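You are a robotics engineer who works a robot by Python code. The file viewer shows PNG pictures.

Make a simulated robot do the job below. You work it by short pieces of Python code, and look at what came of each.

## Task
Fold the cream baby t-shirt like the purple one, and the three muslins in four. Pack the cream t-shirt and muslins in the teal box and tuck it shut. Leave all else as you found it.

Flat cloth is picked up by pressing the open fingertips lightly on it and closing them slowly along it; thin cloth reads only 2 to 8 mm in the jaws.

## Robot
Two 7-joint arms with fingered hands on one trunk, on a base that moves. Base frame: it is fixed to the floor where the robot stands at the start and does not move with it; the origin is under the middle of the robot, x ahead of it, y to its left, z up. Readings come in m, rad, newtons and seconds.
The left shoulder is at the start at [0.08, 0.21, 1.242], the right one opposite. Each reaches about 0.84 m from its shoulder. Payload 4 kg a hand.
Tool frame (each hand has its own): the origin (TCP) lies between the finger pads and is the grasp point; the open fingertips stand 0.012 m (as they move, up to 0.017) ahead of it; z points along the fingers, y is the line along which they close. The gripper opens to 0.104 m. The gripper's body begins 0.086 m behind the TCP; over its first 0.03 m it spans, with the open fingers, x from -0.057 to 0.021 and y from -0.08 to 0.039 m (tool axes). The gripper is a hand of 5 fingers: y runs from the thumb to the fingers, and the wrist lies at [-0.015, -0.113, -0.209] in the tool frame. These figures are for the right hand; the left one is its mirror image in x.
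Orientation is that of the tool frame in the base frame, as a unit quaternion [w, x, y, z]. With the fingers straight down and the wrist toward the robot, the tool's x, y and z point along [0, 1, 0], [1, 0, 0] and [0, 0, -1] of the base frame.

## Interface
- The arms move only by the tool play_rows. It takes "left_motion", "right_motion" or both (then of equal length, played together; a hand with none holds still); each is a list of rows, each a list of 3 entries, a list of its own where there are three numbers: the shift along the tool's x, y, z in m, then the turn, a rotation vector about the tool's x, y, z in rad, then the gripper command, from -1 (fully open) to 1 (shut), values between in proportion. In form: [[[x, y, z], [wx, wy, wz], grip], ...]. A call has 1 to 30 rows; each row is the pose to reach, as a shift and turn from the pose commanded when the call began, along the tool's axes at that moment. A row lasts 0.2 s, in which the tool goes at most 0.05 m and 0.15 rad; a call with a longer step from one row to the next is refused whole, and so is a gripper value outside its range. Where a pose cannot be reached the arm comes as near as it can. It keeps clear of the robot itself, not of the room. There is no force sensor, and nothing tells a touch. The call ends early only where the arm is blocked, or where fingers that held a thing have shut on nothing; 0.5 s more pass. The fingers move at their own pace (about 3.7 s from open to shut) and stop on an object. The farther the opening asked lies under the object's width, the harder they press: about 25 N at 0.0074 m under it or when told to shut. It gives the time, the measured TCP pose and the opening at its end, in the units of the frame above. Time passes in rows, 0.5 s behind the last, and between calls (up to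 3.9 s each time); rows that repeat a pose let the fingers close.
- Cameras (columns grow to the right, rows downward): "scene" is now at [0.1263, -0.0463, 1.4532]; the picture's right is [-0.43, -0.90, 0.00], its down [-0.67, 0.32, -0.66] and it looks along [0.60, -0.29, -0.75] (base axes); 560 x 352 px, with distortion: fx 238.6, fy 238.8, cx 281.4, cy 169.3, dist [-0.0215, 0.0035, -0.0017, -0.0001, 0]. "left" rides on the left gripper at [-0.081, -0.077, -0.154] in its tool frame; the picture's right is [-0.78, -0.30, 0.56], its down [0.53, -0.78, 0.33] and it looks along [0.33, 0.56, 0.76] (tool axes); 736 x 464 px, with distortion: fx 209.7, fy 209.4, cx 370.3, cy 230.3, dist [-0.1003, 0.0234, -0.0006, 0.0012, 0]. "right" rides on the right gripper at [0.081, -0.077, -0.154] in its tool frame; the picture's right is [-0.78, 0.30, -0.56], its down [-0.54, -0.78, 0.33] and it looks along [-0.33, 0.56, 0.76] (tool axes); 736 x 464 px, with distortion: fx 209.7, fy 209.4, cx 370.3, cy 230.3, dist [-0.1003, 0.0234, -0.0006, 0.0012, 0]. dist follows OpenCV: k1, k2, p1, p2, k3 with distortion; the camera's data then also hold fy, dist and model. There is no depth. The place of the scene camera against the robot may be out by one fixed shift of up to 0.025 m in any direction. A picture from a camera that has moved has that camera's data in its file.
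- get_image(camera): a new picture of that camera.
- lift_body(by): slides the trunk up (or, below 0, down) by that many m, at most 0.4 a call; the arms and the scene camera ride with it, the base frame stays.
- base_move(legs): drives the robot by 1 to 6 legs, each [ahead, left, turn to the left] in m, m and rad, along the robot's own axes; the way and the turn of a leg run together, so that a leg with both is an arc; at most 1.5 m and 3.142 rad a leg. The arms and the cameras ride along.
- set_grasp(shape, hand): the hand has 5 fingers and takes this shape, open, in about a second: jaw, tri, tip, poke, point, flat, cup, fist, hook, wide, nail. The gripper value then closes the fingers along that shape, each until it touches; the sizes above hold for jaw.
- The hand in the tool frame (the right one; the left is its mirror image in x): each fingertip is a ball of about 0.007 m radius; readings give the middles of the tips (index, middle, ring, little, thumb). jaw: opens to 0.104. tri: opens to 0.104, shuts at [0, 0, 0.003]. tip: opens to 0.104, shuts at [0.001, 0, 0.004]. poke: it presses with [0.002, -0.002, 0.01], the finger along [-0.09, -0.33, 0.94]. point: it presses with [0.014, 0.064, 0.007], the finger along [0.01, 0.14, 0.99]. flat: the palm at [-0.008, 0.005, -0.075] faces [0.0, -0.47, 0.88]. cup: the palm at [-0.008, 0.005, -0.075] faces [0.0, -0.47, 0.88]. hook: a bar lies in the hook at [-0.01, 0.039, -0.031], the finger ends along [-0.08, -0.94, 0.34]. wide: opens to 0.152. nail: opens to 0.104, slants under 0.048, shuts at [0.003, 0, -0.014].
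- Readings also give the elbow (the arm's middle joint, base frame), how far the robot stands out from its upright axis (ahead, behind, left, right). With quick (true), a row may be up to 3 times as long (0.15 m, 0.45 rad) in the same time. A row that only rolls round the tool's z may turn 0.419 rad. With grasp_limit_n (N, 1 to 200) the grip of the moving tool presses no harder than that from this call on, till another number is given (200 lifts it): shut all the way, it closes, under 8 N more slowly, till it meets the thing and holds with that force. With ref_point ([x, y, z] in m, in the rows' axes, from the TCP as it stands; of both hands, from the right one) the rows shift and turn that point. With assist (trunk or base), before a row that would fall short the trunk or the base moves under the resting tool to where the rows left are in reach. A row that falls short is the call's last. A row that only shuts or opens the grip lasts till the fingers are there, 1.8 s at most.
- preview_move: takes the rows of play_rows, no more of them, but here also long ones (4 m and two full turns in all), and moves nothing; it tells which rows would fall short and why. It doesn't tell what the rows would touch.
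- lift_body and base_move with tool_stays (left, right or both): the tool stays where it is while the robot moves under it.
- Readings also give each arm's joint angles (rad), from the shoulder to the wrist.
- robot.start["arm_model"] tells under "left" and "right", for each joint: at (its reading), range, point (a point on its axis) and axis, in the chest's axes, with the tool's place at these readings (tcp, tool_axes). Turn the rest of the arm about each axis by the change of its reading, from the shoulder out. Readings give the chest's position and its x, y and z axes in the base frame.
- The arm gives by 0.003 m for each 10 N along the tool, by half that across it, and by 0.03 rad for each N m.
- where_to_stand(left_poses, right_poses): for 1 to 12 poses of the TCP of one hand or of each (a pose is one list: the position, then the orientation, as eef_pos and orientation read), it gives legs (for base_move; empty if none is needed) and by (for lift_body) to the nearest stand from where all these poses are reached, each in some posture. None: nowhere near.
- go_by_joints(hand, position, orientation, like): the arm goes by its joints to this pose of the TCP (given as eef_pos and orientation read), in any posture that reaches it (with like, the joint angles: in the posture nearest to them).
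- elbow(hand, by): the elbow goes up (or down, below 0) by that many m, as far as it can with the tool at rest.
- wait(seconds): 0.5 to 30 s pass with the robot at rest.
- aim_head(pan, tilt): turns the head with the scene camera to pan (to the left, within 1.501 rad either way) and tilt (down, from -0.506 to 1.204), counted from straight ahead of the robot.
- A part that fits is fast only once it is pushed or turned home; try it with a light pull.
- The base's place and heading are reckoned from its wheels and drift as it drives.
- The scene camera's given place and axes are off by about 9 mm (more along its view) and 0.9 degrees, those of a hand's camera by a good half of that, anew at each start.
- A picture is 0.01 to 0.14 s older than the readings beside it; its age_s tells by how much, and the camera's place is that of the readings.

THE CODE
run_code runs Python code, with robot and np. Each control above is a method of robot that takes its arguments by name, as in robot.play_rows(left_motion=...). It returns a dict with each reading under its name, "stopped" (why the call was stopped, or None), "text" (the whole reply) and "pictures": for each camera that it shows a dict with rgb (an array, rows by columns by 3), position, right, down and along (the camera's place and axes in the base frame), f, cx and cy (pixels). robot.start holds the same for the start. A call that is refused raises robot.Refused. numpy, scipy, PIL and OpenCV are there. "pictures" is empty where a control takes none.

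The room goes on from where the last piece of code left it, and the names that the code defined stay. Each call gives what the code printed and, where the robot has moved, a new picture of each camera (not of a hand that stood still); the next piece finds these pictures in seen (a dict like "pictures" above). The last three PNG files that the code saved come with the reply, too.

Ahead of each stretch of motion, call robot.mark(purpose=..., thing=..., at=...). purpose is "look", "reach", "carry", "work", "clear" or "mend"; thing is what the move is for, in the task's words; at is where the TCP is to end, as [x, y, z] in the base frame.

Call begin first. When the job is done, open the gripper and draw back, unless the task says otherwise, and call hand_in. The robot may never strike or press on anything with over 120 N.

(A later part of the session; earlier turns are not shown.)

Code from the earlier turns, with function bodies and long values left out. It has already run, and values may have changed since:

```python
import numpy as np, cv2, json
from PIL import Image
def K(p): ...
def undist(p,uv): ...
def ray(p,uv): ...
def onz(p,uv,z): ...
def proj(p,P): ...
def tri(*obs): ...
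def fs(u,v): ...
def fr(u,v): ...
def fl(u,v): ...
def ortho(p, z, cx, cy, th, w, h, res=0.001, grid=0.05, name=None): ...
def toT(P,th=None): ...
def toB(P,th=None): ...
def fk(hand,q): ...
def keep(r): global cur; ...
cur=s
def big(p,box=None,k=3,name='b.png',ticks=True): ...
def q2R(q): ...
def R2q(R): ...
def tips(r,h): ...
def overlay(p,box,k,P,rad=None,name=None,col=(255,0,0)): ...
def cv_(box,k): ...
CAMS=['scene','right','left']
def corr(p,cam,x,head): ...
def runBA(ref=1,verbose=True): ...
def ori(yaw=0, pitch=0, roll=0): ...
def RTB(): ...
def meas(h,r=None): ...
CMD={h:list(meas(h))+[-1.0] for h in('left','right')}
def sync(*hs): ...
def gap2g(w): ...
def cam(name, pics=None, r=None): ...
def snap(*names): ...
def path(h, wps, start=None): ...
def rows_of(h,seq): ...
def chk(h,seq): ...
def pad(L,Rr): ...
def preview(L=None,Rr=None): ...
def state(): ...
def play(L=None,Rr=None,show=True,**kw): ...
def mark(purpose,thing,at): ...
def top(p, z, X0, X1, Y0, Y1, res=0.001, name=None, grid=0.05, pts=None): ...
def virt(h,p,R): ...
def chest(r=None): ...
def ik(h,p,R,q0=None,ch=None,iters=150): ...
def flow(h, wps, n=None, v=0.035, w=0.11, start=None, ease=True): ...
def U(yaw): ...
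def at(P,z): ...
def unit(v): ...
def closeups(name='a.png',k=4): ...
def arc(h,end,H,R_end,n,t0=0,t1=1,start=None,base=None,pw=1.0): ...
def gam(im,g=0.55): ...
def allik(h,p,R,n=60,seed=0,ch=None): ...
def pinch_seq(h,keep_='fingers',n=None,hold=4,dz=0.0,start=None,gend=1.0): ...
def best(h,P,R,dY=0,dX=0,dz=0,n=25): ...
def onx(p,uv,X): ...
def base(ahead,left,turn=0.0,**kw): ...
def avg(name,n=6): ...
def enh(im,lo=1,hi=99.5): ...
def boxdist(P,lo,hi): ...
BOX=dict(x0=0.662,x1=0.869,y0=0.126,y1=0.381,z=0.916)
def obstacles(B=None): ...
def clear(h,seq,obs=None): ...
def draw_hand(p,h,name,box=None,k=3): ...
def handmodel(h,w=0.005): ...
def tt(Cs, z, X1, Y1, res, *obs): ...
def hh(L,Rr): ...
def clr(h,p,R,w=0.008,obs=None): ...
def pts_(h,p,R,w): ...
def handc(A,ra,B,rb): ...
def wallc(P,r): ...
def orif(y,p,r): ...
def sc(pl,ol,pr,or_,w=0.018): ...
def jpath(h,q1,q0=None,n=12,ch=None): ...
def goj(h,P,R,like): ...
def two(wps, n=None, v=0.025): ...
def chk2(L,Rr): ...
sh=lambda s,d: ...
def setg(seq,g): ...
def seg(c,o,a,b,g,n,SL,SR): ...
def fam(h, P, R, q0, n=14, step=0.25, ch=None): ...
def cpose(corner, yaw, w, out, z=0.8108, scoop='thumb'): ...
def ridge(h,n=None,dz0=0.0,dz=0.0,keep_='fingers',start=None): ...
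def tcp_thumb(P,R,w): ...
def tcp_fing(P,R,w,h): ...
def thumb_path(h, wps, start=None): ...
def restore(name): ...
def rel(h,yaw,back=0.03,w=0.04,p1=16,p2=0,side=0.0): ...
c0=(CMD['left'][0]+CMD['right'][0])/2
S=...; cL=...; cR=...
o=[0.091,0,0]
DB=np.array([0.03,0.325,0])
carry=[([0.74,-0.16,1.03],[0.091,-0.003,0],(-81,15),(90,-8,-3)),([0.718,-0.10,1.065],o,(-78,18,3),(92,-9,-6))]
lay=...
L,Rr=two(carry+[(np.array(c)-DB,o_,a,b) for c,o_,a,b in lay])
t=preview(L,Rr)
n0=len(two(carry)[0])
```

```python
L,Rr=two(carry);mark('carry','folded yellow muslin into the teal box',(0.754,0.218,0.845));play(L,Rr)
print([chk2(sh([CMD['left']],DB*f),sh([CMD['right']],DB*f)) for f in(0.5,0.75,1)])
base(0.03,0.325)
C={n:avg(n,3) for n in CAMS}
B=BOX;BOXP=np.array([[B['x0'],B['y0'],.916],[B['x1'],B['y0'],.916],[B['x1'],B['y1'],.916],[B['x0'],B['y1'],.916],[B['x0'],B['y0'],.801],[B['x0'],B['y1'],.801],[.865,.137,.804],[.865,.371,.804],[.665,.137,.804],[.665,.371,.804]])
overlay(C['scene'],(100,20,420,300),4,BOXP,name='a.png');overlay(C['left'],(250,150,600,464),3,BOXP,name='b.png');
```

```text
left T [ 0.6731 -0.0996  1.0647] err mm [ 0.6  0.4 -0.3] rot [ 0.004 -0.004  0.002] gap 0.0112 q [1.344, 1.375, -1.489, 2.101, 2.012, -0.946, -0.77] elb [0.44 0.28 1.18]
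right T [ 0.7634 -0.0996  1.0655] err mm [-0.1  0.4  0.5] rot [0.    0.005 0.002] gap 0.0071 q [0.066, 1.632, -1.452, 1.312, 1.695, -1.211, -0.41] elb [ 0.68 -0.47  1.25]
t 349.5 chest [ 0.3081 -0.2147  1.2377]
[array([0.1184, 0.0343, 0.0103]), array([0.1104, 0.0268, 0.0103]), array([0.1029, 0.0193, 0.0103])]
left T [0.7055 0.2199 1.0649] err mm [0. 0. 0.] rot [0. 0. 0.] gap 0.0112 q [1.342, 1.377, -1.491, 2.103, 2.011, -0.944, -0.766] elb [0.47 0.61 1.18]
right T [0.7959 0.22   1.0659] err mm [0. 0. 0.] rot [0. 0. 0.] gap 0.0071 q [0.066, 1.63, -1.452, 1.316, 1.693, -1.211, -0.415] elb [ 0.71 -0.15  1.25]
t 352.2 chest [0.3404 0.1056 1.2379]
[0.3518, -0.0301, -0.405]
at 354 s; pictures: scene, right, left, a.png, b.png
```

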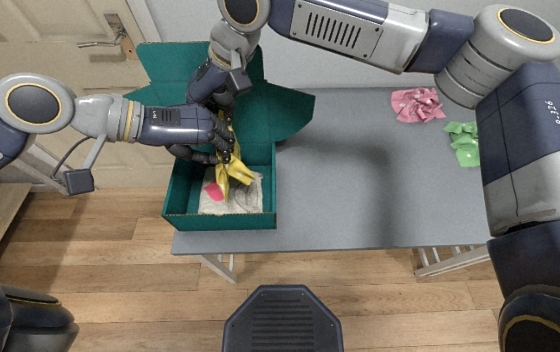

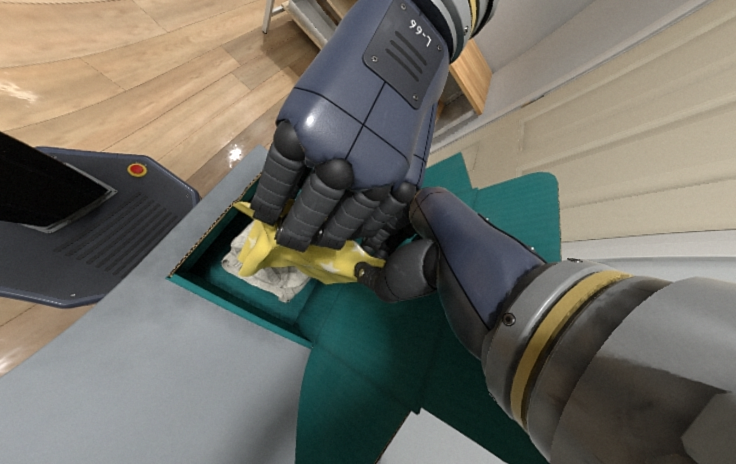

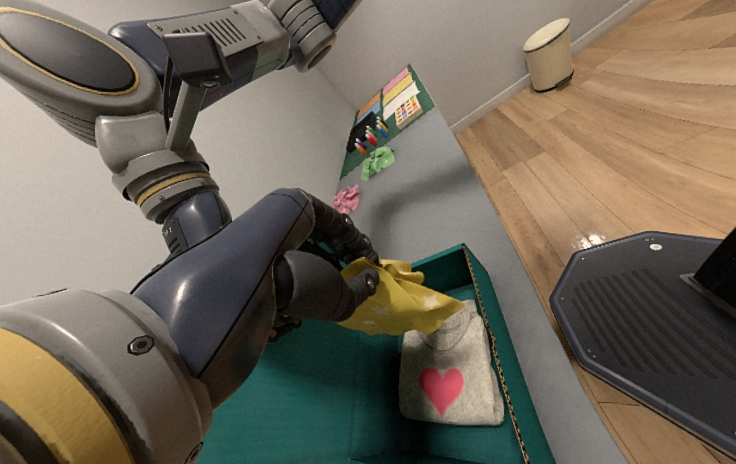

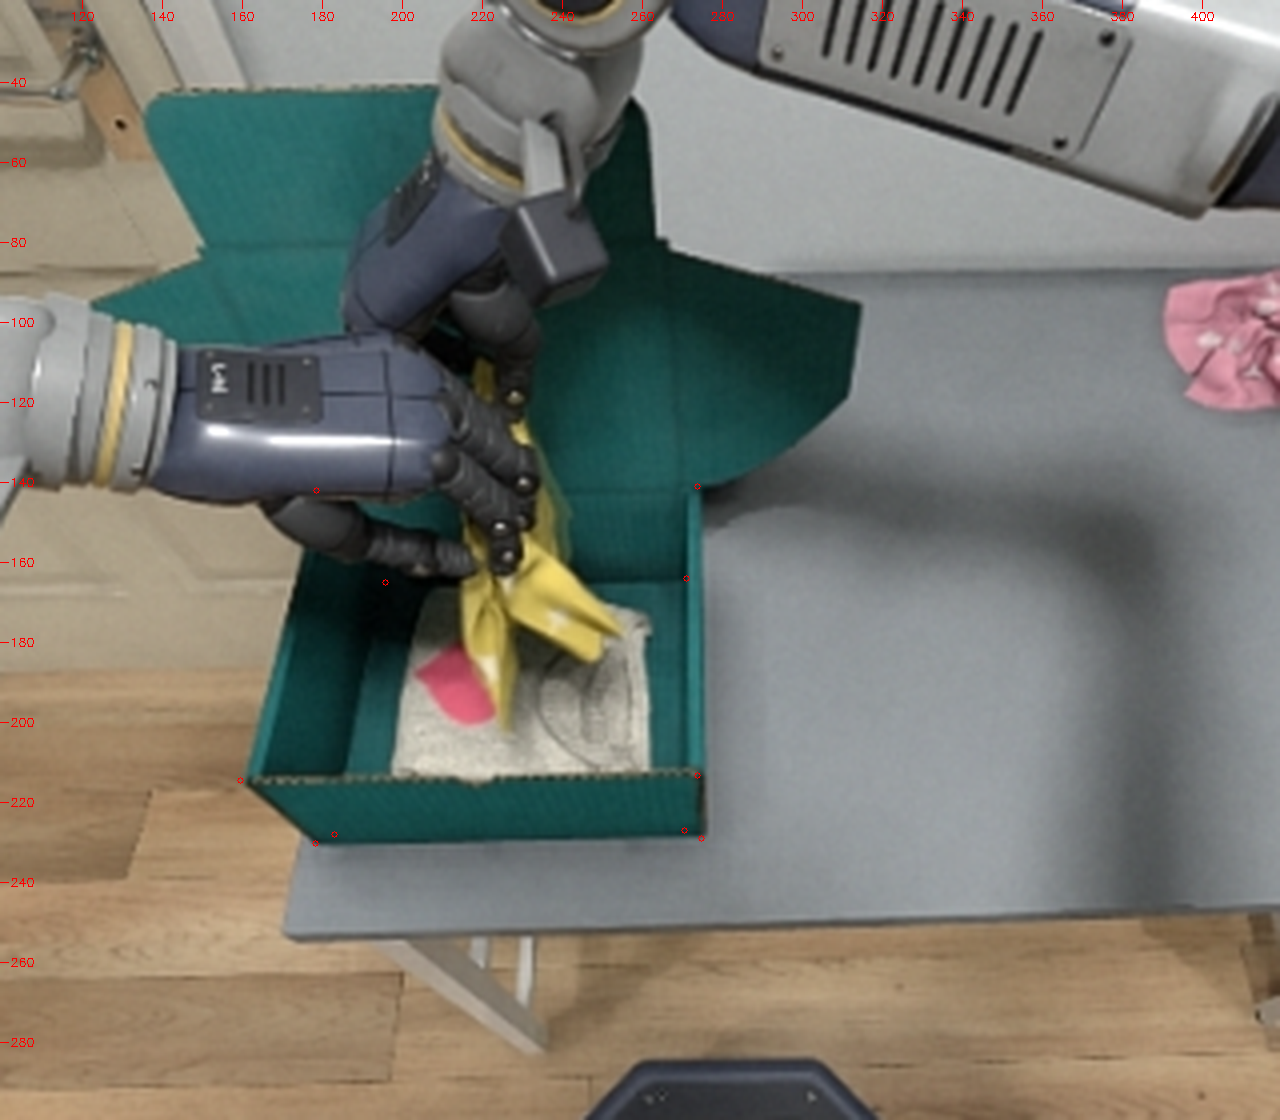

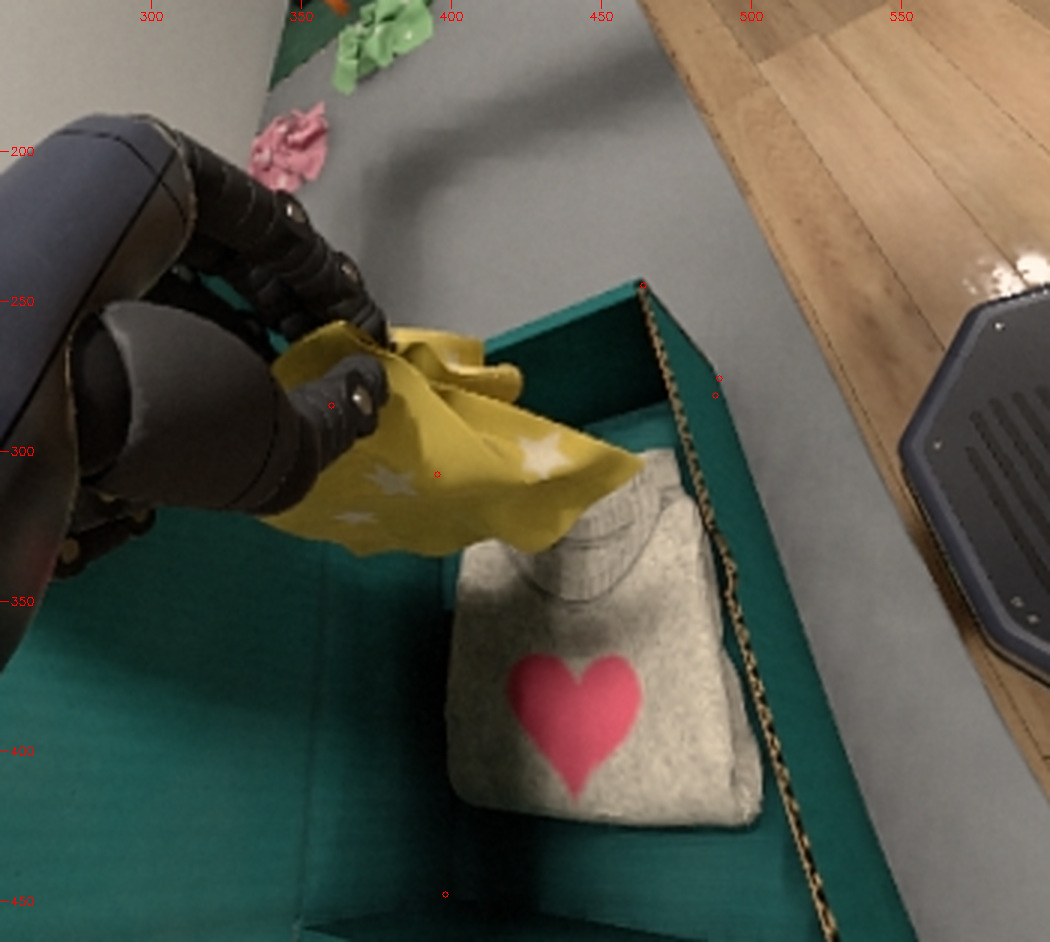

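```python
BOX.update(y0=.123,y1=.381)
OB=[(np.array(lo),np.array(hi)) for lo,hi in obstacles().values()];LO=np.array([o_[0] for o_ in OB]);HI=np.array([o_[1] for o_ in OB])
lay1=[([0.754,0.305,1.052],[0.091,0,0.005],(-77,15,3),(92,-6,-6)),([0.755,0.338,0.995],[0.091,0,0.010],(-77,3,5),(93,2,-7)),([0.755,0.342,0.945],[0.091,0,0.008],(-77,-10,5),(93,10,-7))]
L,Rr=two(lay1,v=0.02);t=preview(L,Rr);print(chk2(L,Rr))
def look3(box=(150,110,300,240),k=7):
    C={n:avg(n,3) for n in CAMS}
    a=gam(big(C['left'],(280,170,520,420),4,None));b=gam(big(C['right'],(200,170,440,420),4,None));Image.fromarray(np.hstack([a,b])).save('a.png')
    big(C['scene'],box,k,'b.png');return C
if 'every row is in reach' in t and min(chk2(L,Rr))>0.006:
    play(L,Rr);C=look3()
```

```text
left max step [0.023 0.076] rows 12
right max step [0.022 0.047] rows 12
every row is in reach
left fingertips at the last pose, as now bent (base frame): [[0.78, 0.038, 0.935], [0.796, 0.034, 0.937], [0.812, 0.033, 0.941], [0.825, 0.027, 0.954], [0.787, 0.052, 0.942]]
right fingertips at the last pose, as now bent (base frame): [[0.869, 0.026, 0.945], [0.885, 0.02, 0.948], [0.898, 0.009, 0.952], [0.911, 0.006, 0.966], [0.868, 0.009, 0.946]]
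[0.0219 0.0123 0.0081]
left T [0.7098 0.3448 0.9402] err mm [ 0.3  2.8 -0.8] rot [-0.004  0.001 -0.002] gap 0.0112 q [1.381, 1.424, -1.77, 1.988, 1.632, -1.047, -0.824] elb [0.46 0.61 1.2 ]
right T [0.8006 0.3444 0.9478] err mm [ 0.1  2.4 -1.2] rot [0.001 0.001 0.001] gap 0.0068 q [-0.122, 1.274, -1.485, 1.086, 1.592, -0.726, -0.614] elb [ 0.7  -0.09  1.15]
t 356.8 chest [0.3408 0.1086 1.2388]
at 358 s; pictures: scene, right, left, a.png, b.png
```

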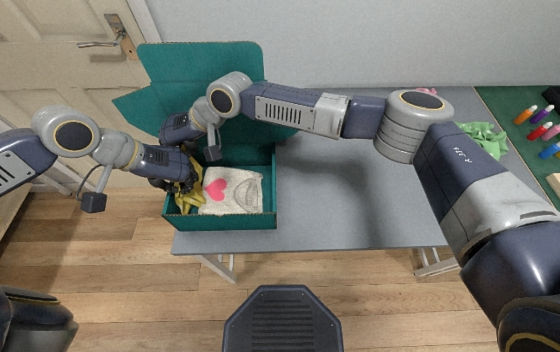

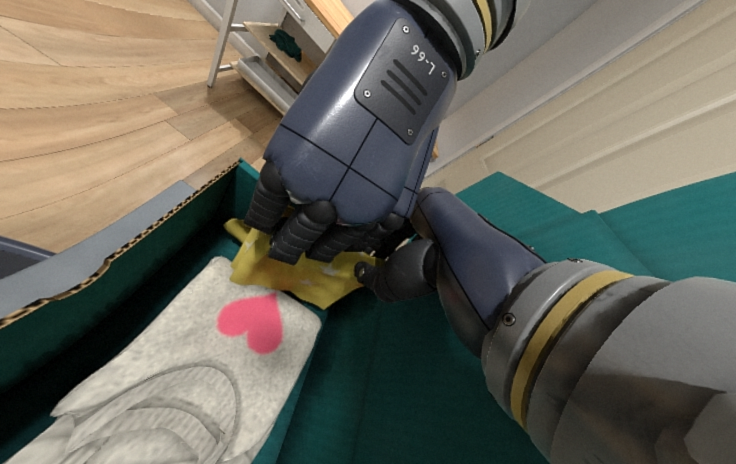

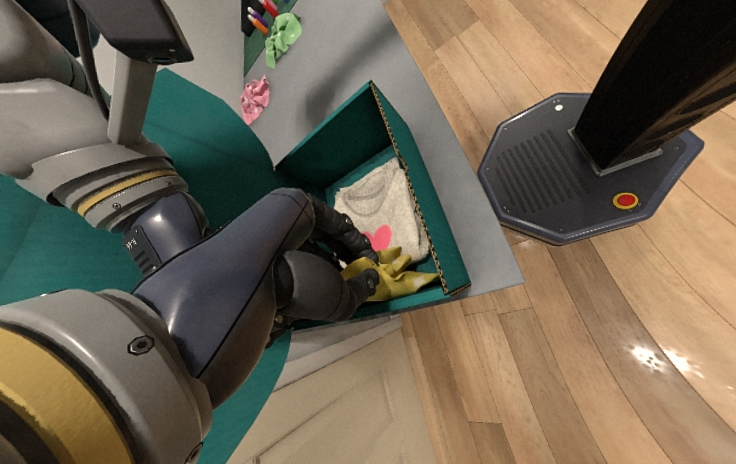

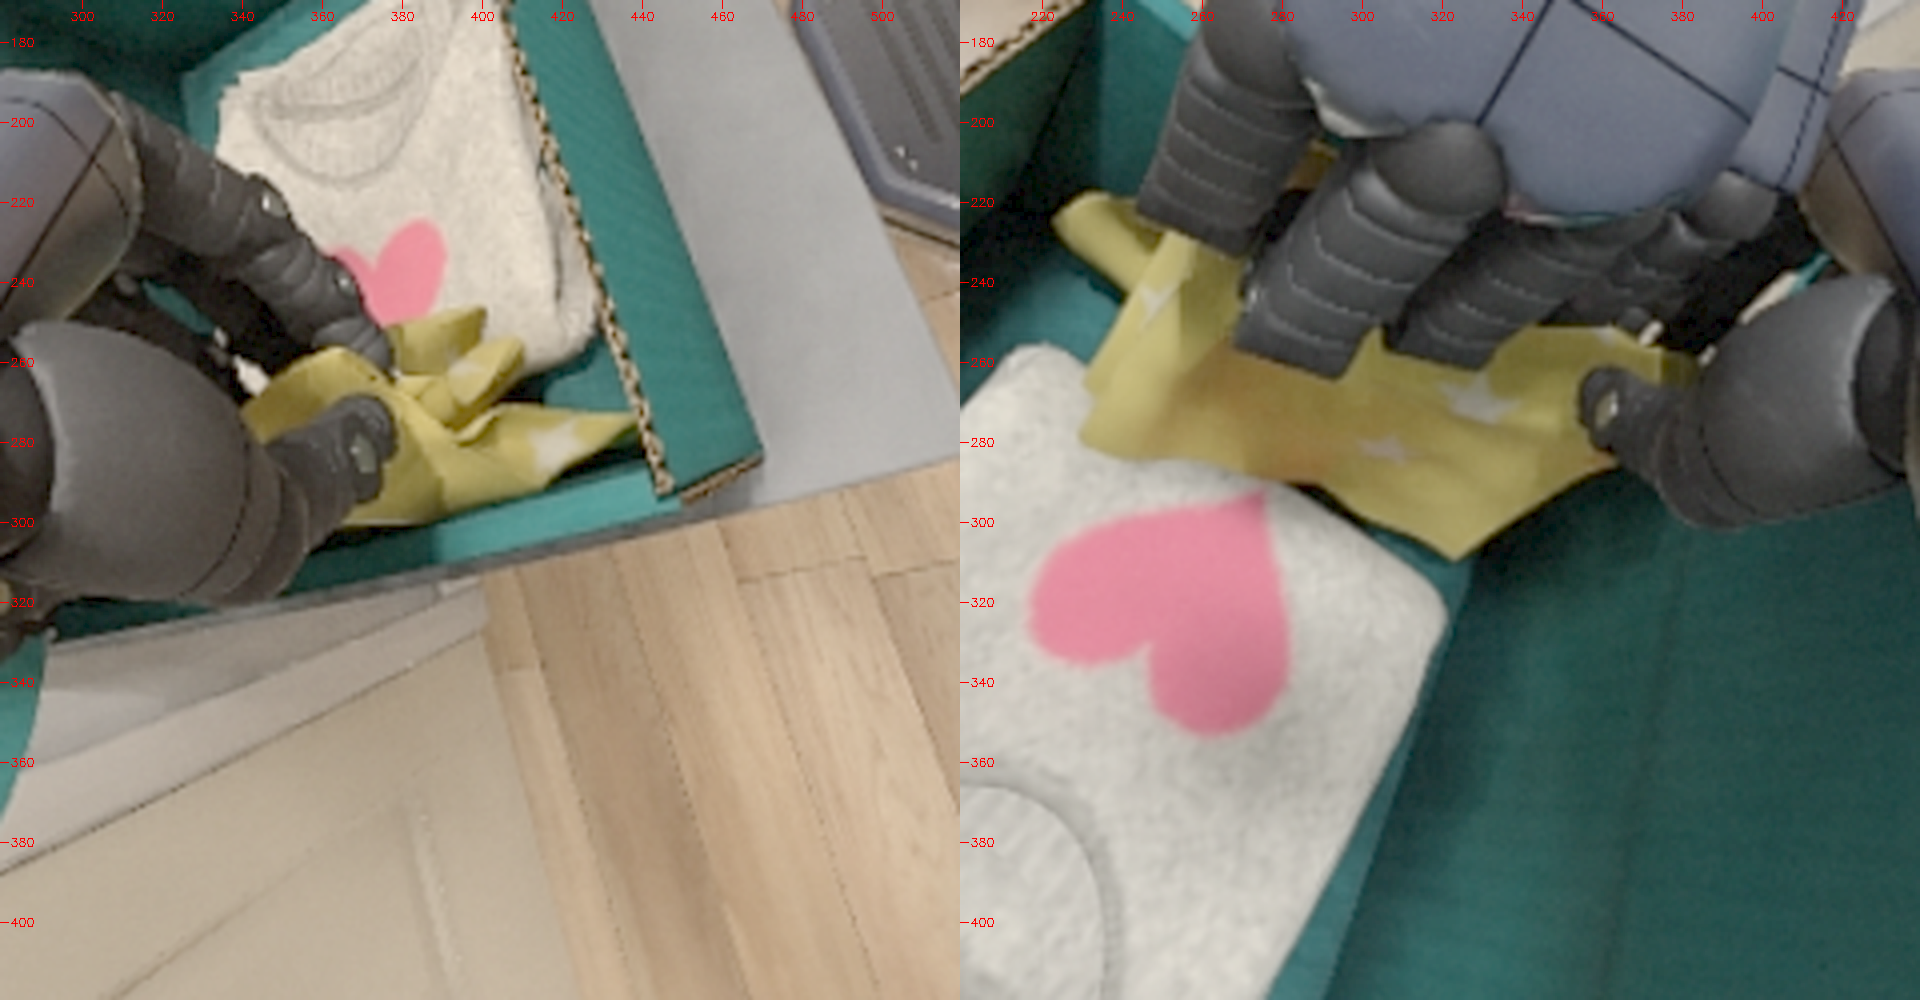

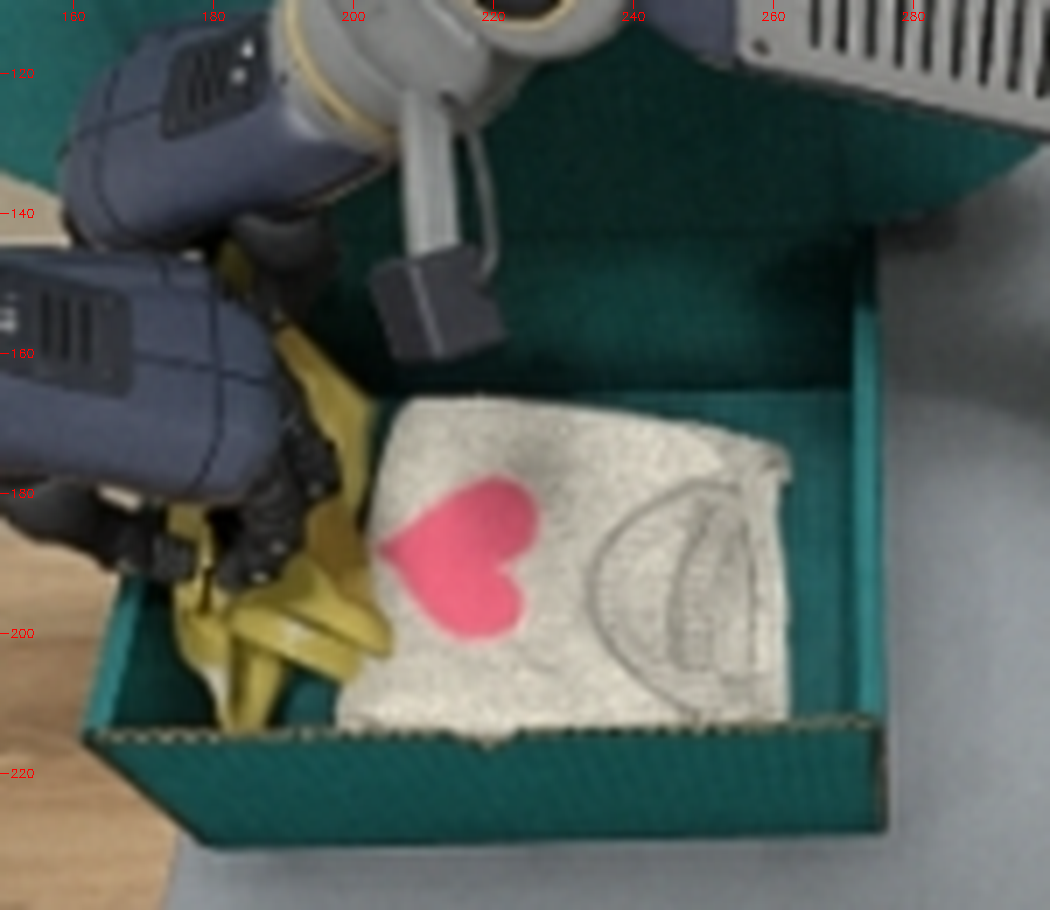

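```python
lay2=[([0.755,0.338,0.927],[0.091,0,0.006],(-78,-13,6),(94,13,-7)),([0.755,0.312,0.915],[0.091,0,0.004],(-79,-14,7),(95,13,-7)),([0.755,0.275,0.900],[0.091,0,0.002],(-79,-13,7),(95,9,-7)),([0.755,0.24,0.873],[0.091,0,0],(-79,-11,7),(95,2,-7)),([0.755,0.213,0.846],[0.091,0,0],(-79,-6,7),(95,-7,-7))]
L,Rr=two(lay2,v=0.015);t=preview(L,Rr);print(chk2(L,Rr))
if 'every row is in reach' in t and min(chk2(L,Rr))>0.006:
    play(L,Rr);C=look3()
```

```text
left max step [0.016 0.033] rows 13
right max step [0.016 0.052] rows 13
every row is in reach
left fingertips at the last pose, as now bent (base frame): [[0.731, -0.082, 0.841], [0.746, -0.086, 0.843], [0.763, -0.088, 0.848], [0.775, -0.093, 0.862], [0.739, -0.068, 0.846]]
right fingertips at the last pose, as now bent (base frame): [[0.819, -0.095, 0.839], [0.836, -0.099, 0.842], [0.849, -0.108, 0.848], [0.863, -0.108, 0.861], [0.819, -0.111, 0.845]]
[0.0144 0.0065 0.0087]
left T [0.7102 0.2137 0.8463] err mm [0.7 0.7 0.3] rot [-0.002  0.002 -0.002] gap 0.0112 q [1.045, 1.148, -2.005, 1.92, 1.117, -0.801, -0.433] elb [0.55 0.56 1.12]
right T [0.8001 0.215  0.8454] err mm [-0.4  2.  -0.6] rot [ 0.003 -0.004  0.001] gap 0.0068 q [0.084, 1.204, -1.688, 1.192, 1.47, -0.829, -0.648] elb [ 0.69 -0.15  1.13]
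t 361.8 chest [0.3409 0.108  1.2383]
at 362 s; pictures: scene, right, left, a.png, b.png
```

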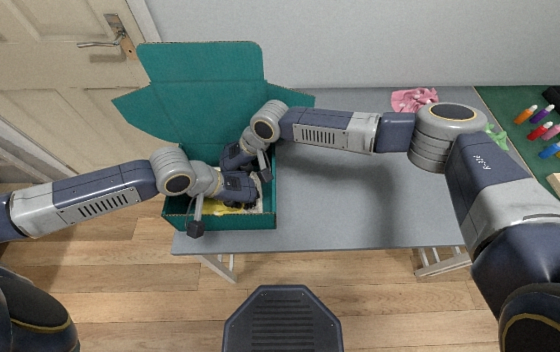

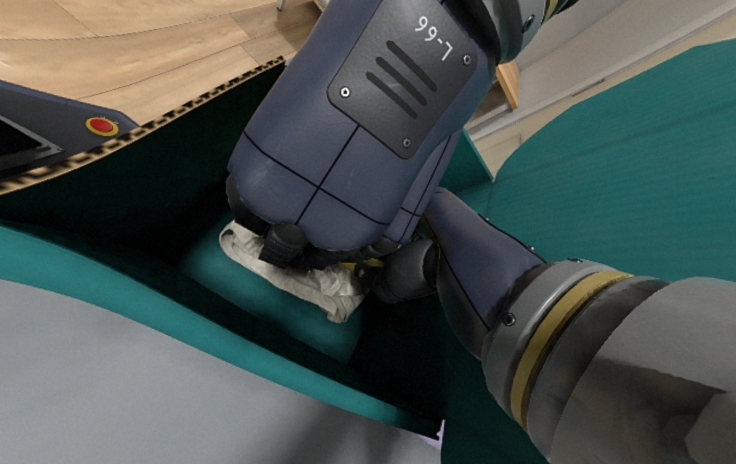

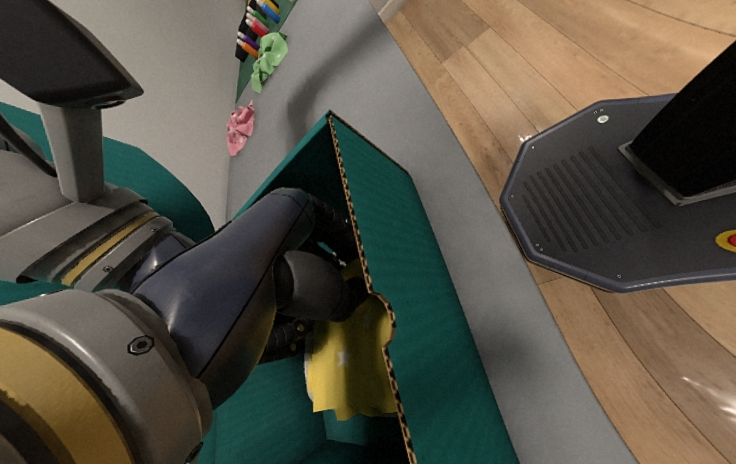

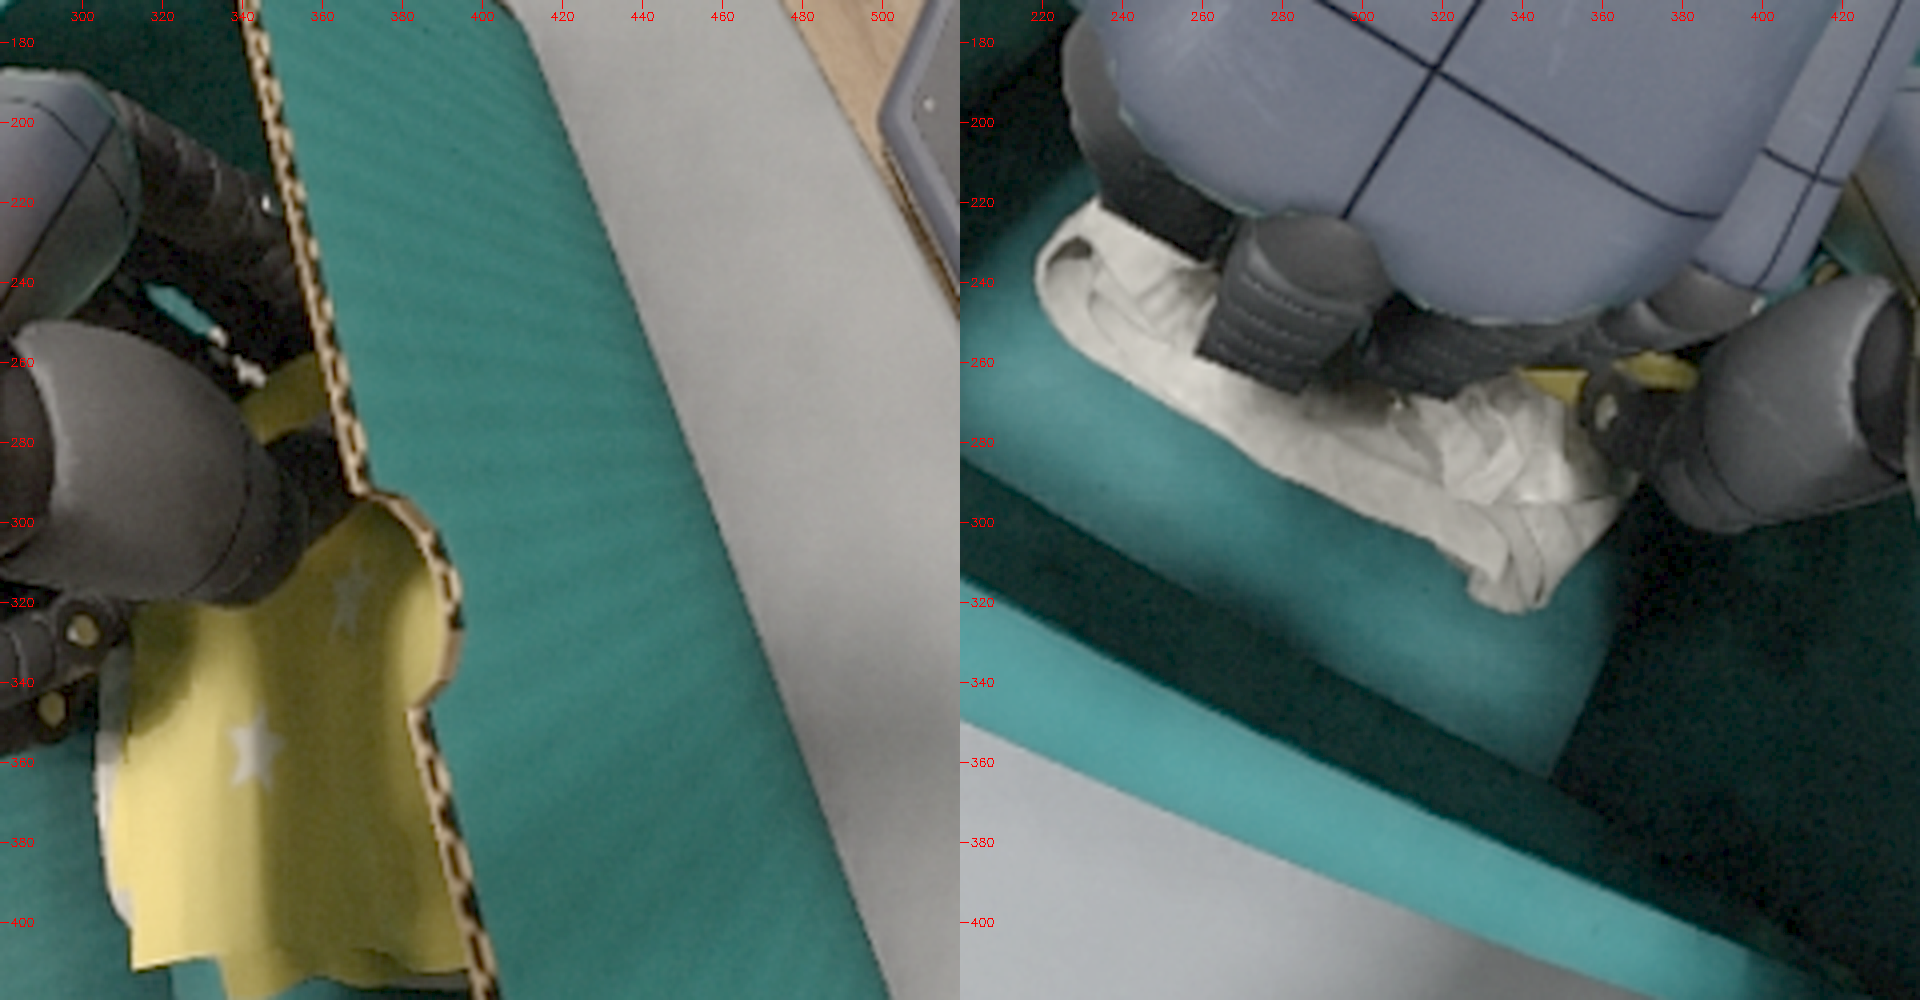

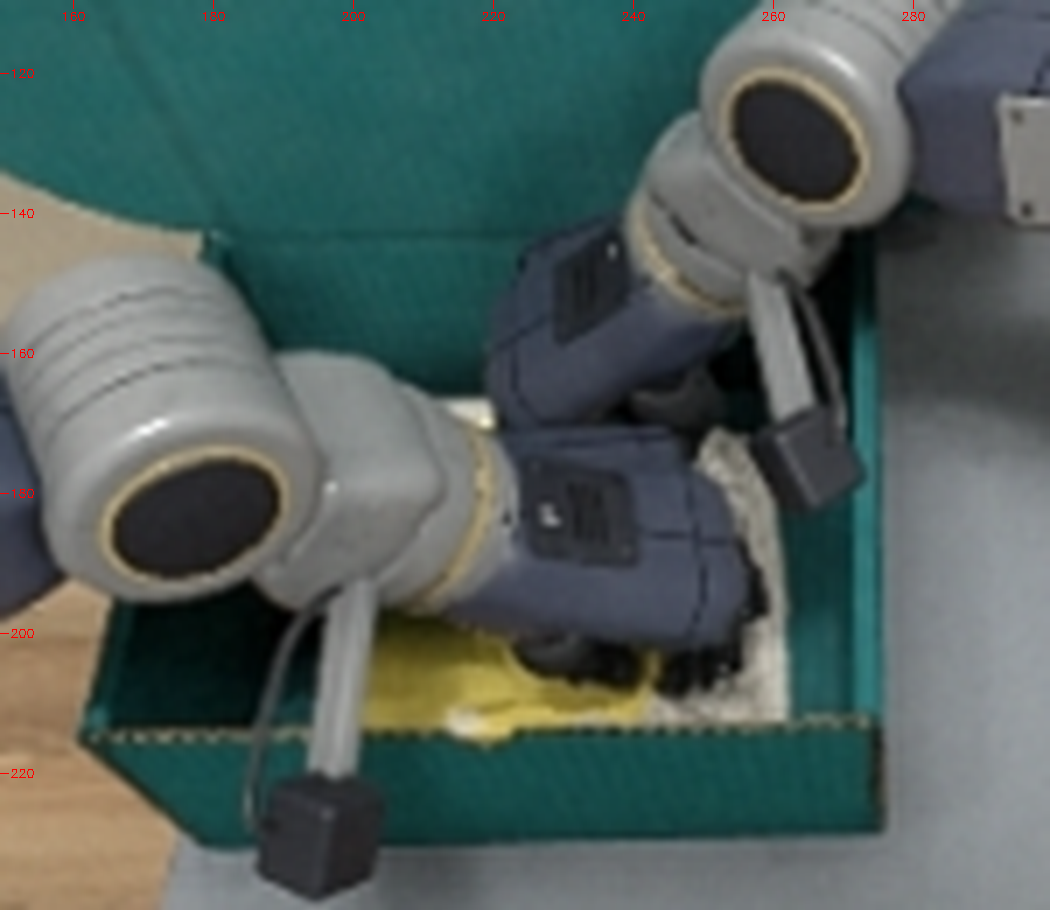

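```python
def out_of_box(c,dz=0.0,yend=0.187):
    o=[0.091,0,0];g24=gap2g(0.026);L,Rr=[],[];z=c[2]
    for c_,a,b,g,n in (([c[0],c[1],z-0.002],(-81,9,7),(95,-15,-7),g24,4),([c[0],yend,z-0.002],(-88,20,7),(95,-26,-7),None,4),([c[0],yend+0.003,z+0.04],(-88,20,7),(95,-24,-7),None,3)):
        l,r=seg(c_,o,a,b,g,n,L[-1] if L else None,Rr[-1] if Rr else None);L+=l;Rr+=r
    L+=flow('left',[([0.703,0.215,0.955],ori(-75,16,5),None),([0.675,0.285,1.0],ori(-45,12,0),gap2g(0.035)),([0.70,0.27,1.0],ori(-15,10),gap2g(0.04))],n=18,start=L[-1])
    Rr+=flow('right',[([0.797,0.19,0.955],ori(90,-18,-7),None),([0.765,0.11,1.0],ori(55,0,0),gap2g(0.035)),([0.72,-0.02,1.0],ori(15,10),gap2g(0.04))],n=18,start=Rr[-1])
    return L,Rr
L,Rr=out_of_box([0.7545,0.213,0.846]);t=preview(L,Rr);print(chk2(L[:11],Rr[:11]),chk2(L[11:],Rr[11:]))
if 'every row is in reach' in t and min(chk2(L,Rr))>0.005:
    mark('clear','yellow muslin in the teal box',L[-1][0]);play(L,Rr);C={n:avg(n,3) for n in CAMS}
    a=gam(big(C['left'],(280,170,560,450),3.5,None));b=gam(big(C['right'],(80,20,360,300),3.5,None));Image.fromarray(np.hstack([a,b])).save('a.png')
    big(C['scene'],(150,120,290,240),8,'b.png')
```

```text
left max step [0.02  0.086] rows 29
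right max step [0.025 0.112] rows 29
every row is in reach
left fingertips at the last pose, as now bent (base frame): [[0.756, -0.027, 0.999], [0.767, -0.014, 0.999], [0.775, 0.001, 1.001], [0.783, 0.012, 1.013], [0.746, -0.013, 0.999]]
right fingertips at the last pose, as now bent (base frame): [[0.671, -0.286, 0.997], [0.668, -0.303, 0.998], [0.661, -0.318, 1.0], [0.66, -0.333, 1.013], [0.654, -0.289, 0.998]]
[0.0115 0.0133 0.0123] [0.0255 0.0125 0.0126]
left T [0.6994 0.2705 1.    ] err mm [-0.6  0.5  0. ] rot [-0.002 -0.005  0.001] gap 0.0394 q [1.454, 1.1, -1.815, 2.51, 0.506, -1.23, 0.836] elb [0.43 0.59 1.11]
right T [ 0.7196 -0.0189  0.9993] err mm [-0.4  1.1 -0.7] rot [ 0.     0.002 -0.003] gap 0.0378 q [1.073, 1.29, -1.796, 2.421, 0.471, -1.278, 1.183] elb [ 0.53 -0.37  1.16]
t 368.4 chest [0.3396 0.1071 1.2379]
at 368 s; pictures: scene, right, left, a.png, b.png
```

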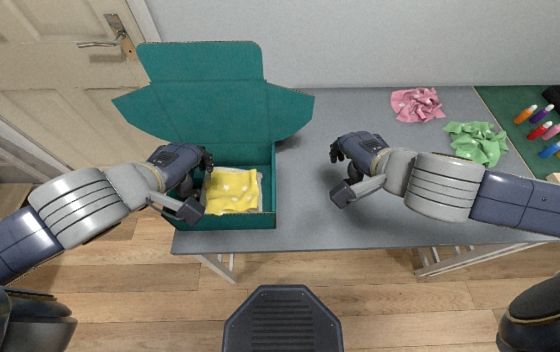

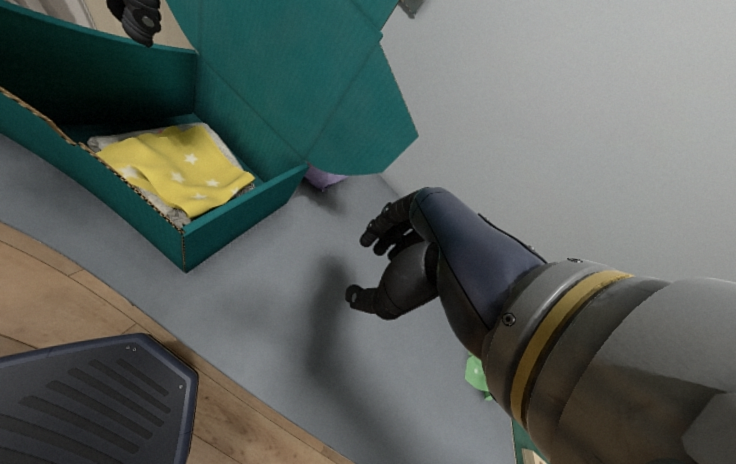

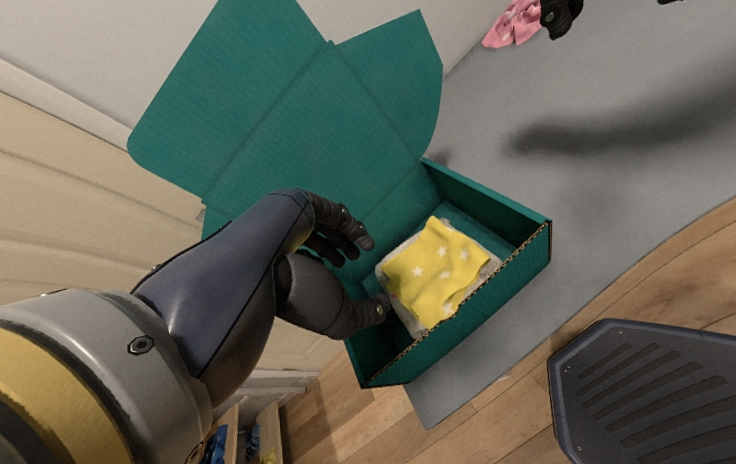

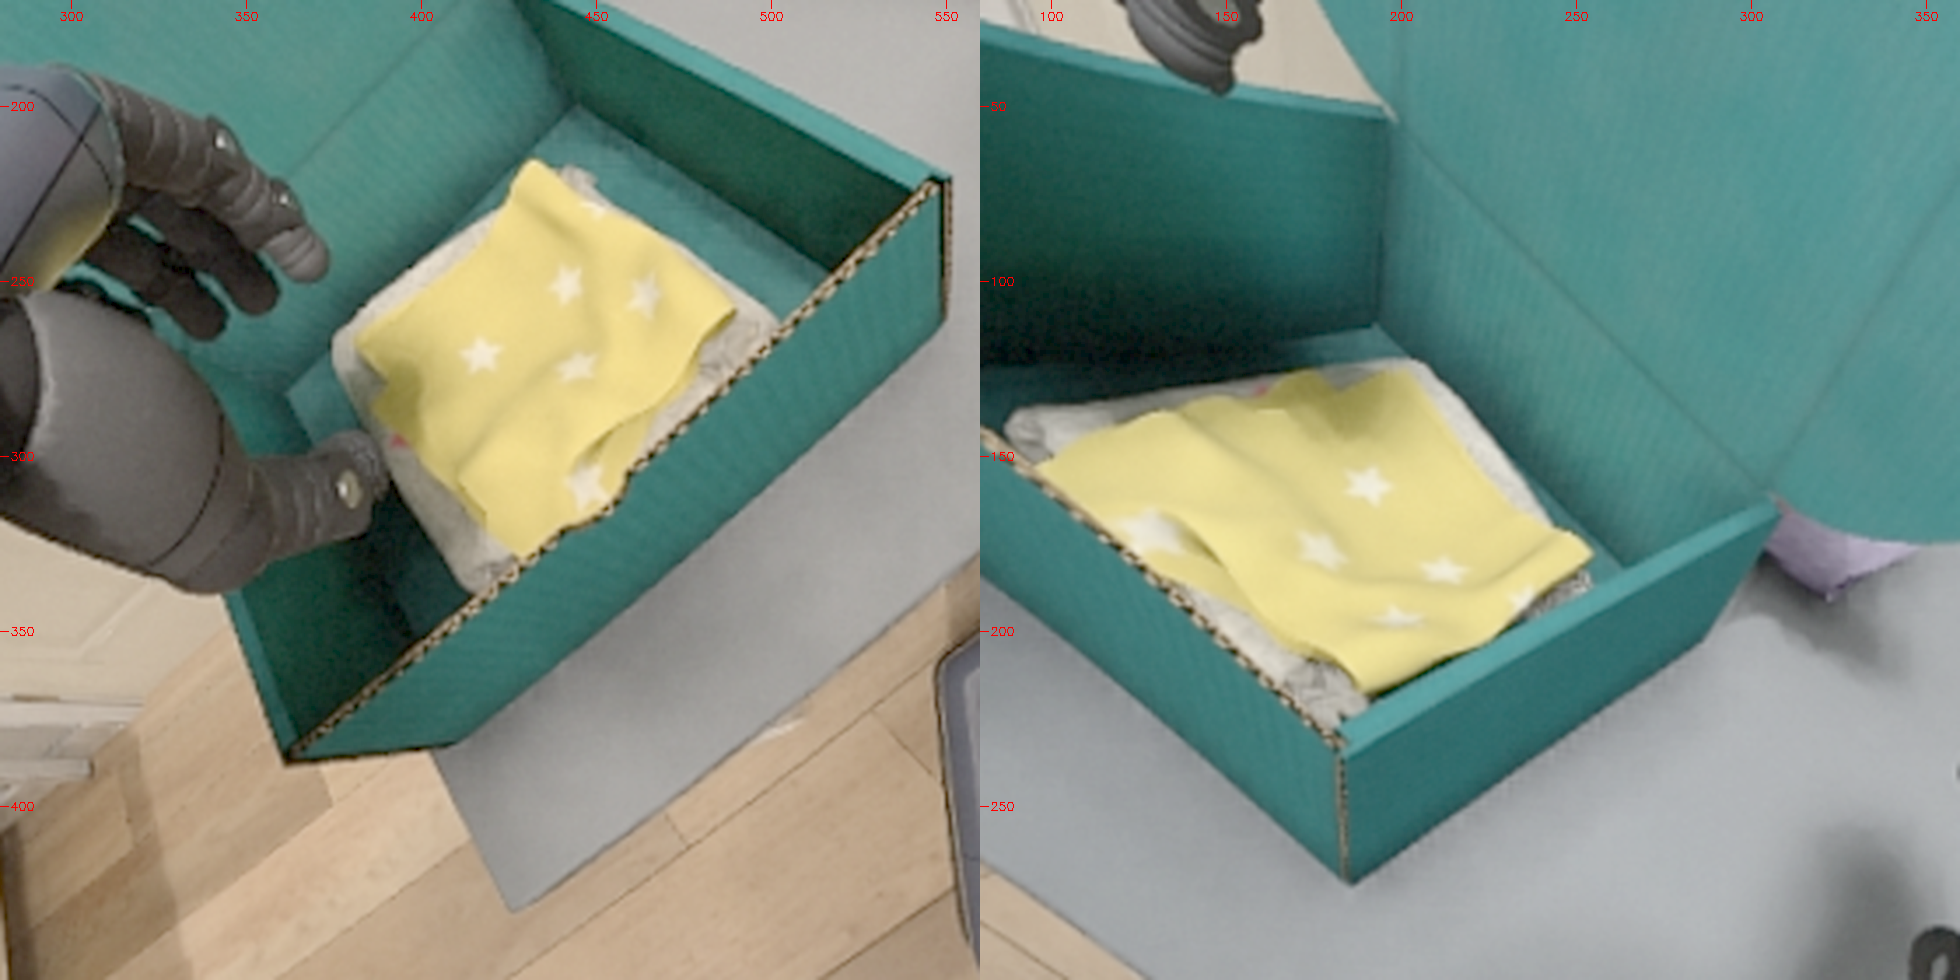

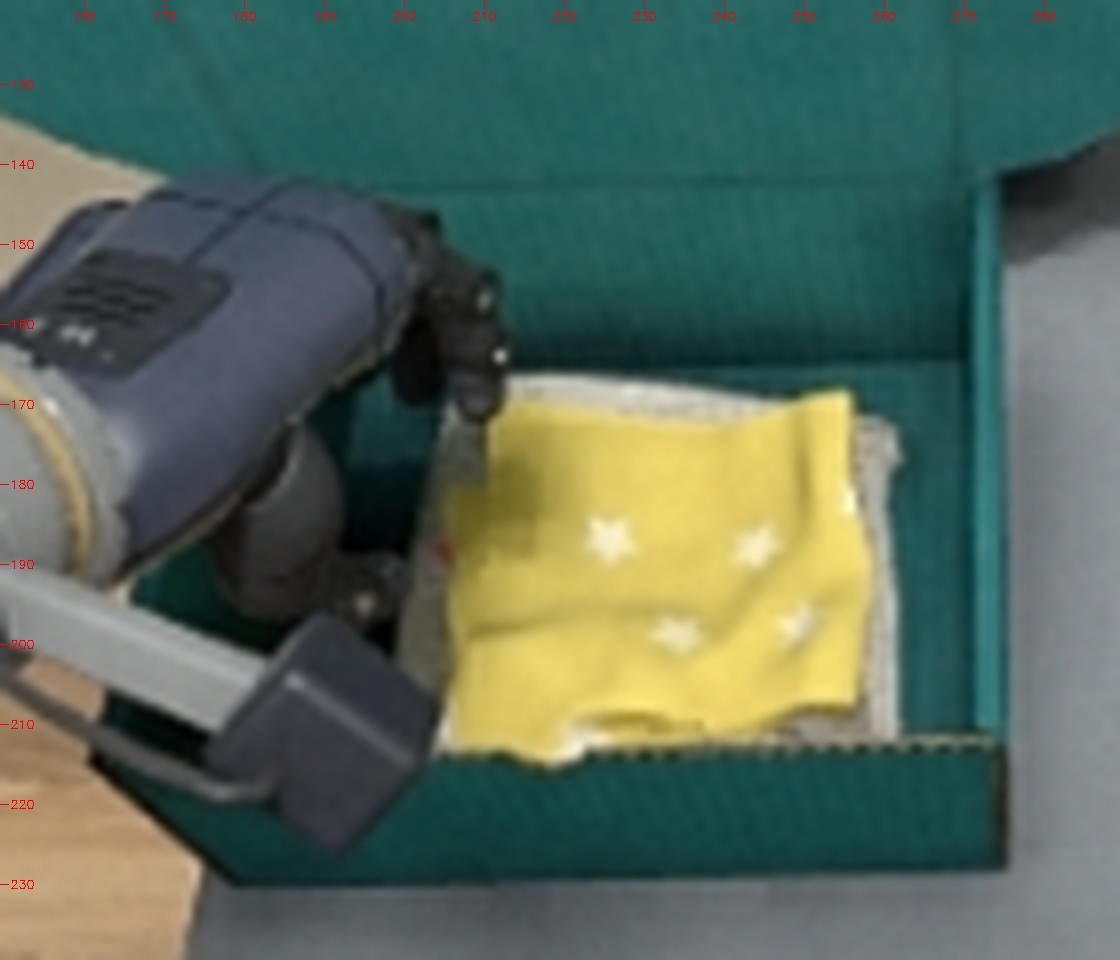

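```python
C={n:avg(n,6) for n in CAMS}
ims=[top(C[n],0.828,0.65,0.87,0.13,0.37,0.0004,grid=0.02) for n in('scene','left','right')]
Image.fromarray(gam(np.hstack(ims))).save('a.png')
print(tri((C['left'],(382,267)),(C['right'],(200,126)),(C['scene'],(210.5,169.5))),tri((C['left'],(385,286)),(C['right'],(170,125)),(C['scene'],(205,181))))
print(tri((C['left'],(490,258)),(C['right'],(191,218)),(C['scene'],(256.5,207))),tri((C['left'],(432,215)),(C['right'],(254,177)),(C['scene'],(255.5,168.5))))
```

```text
(array([0.8237, 0.3084, 0.8389]), [0.0023, 0.0013, 0.0029]) (array([0.7849, 0.3194, 0.8413]), [0.0014, 0.0031, 0.0018])
(array([0.708 , 0.1726, 0.8326]), [0.0011, 0.0013, 0.0024]) (array([0.8217, 0.1792, 0.8466]), [0.0004, 0.0008, 0.001])
at 368 s; pictures: a.png
```

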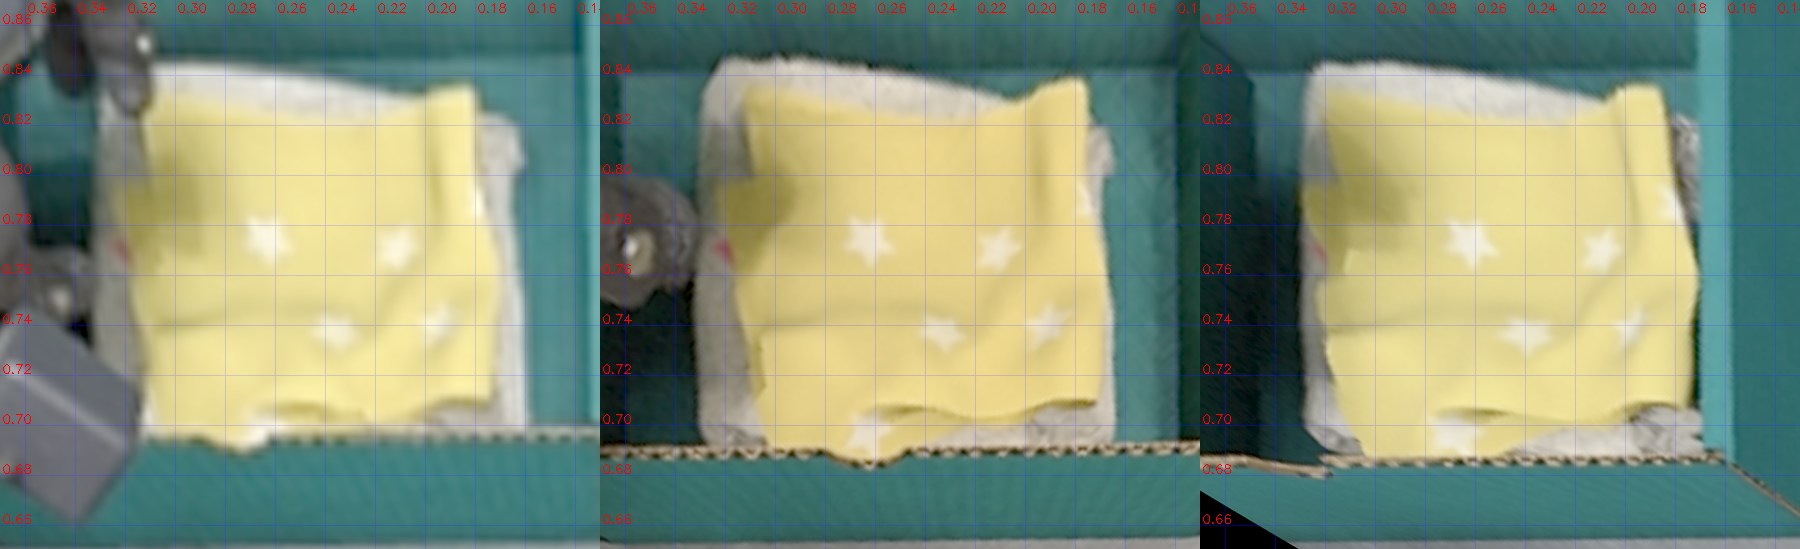

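```python
print({k:v for k,v in cur.items() if 'stand' in k or 'out' in k})
mark('reach','green muslin',(0.80,-0.47,0.90))
base(-0.015,-0.59)
C={n:avg(n,6) for n in CAMS}
top(C['scene'],0.806,0.78,1.24,-0.72,-0.25,0.0005,name='a.png')
big(C['scene'],(210,75,380,185),8,'b.png');
```

```text
{"left joints allow a turn about the tool's z of": [4.363, 0.0], "right joints allow a turn about the tool's z of": [0.698, -0.698], 'stands out': [0.44, 0.27, 0.55, 0.54]}
left T [ 0.6768 -0.3168  1.0003] err mm [0. 0. 0.] rot [0. 0. 0.] gap 0.0394 q [1.452, 1.1, -1.813, 2.508, 0.51, -1.229, 0.834] elb [0.41 0.   1.11]
right T [ 0.6968 -0.6059  0.9994] err mm [0. 0. 0.] rot [0. 0. 0.] gap 0.0378 q [1.07, 1.29, -1.792, 2.421, 0.476, -1.279, 1.182] elb [ 0.51 -0.95  1.16]
t 371.6 chest [ 0.3166 -0.4812  1.2379]
[0.1064, -0.5612, -0.397]
at 372 s; pictures: scene, right, left, a.png, b.png
```

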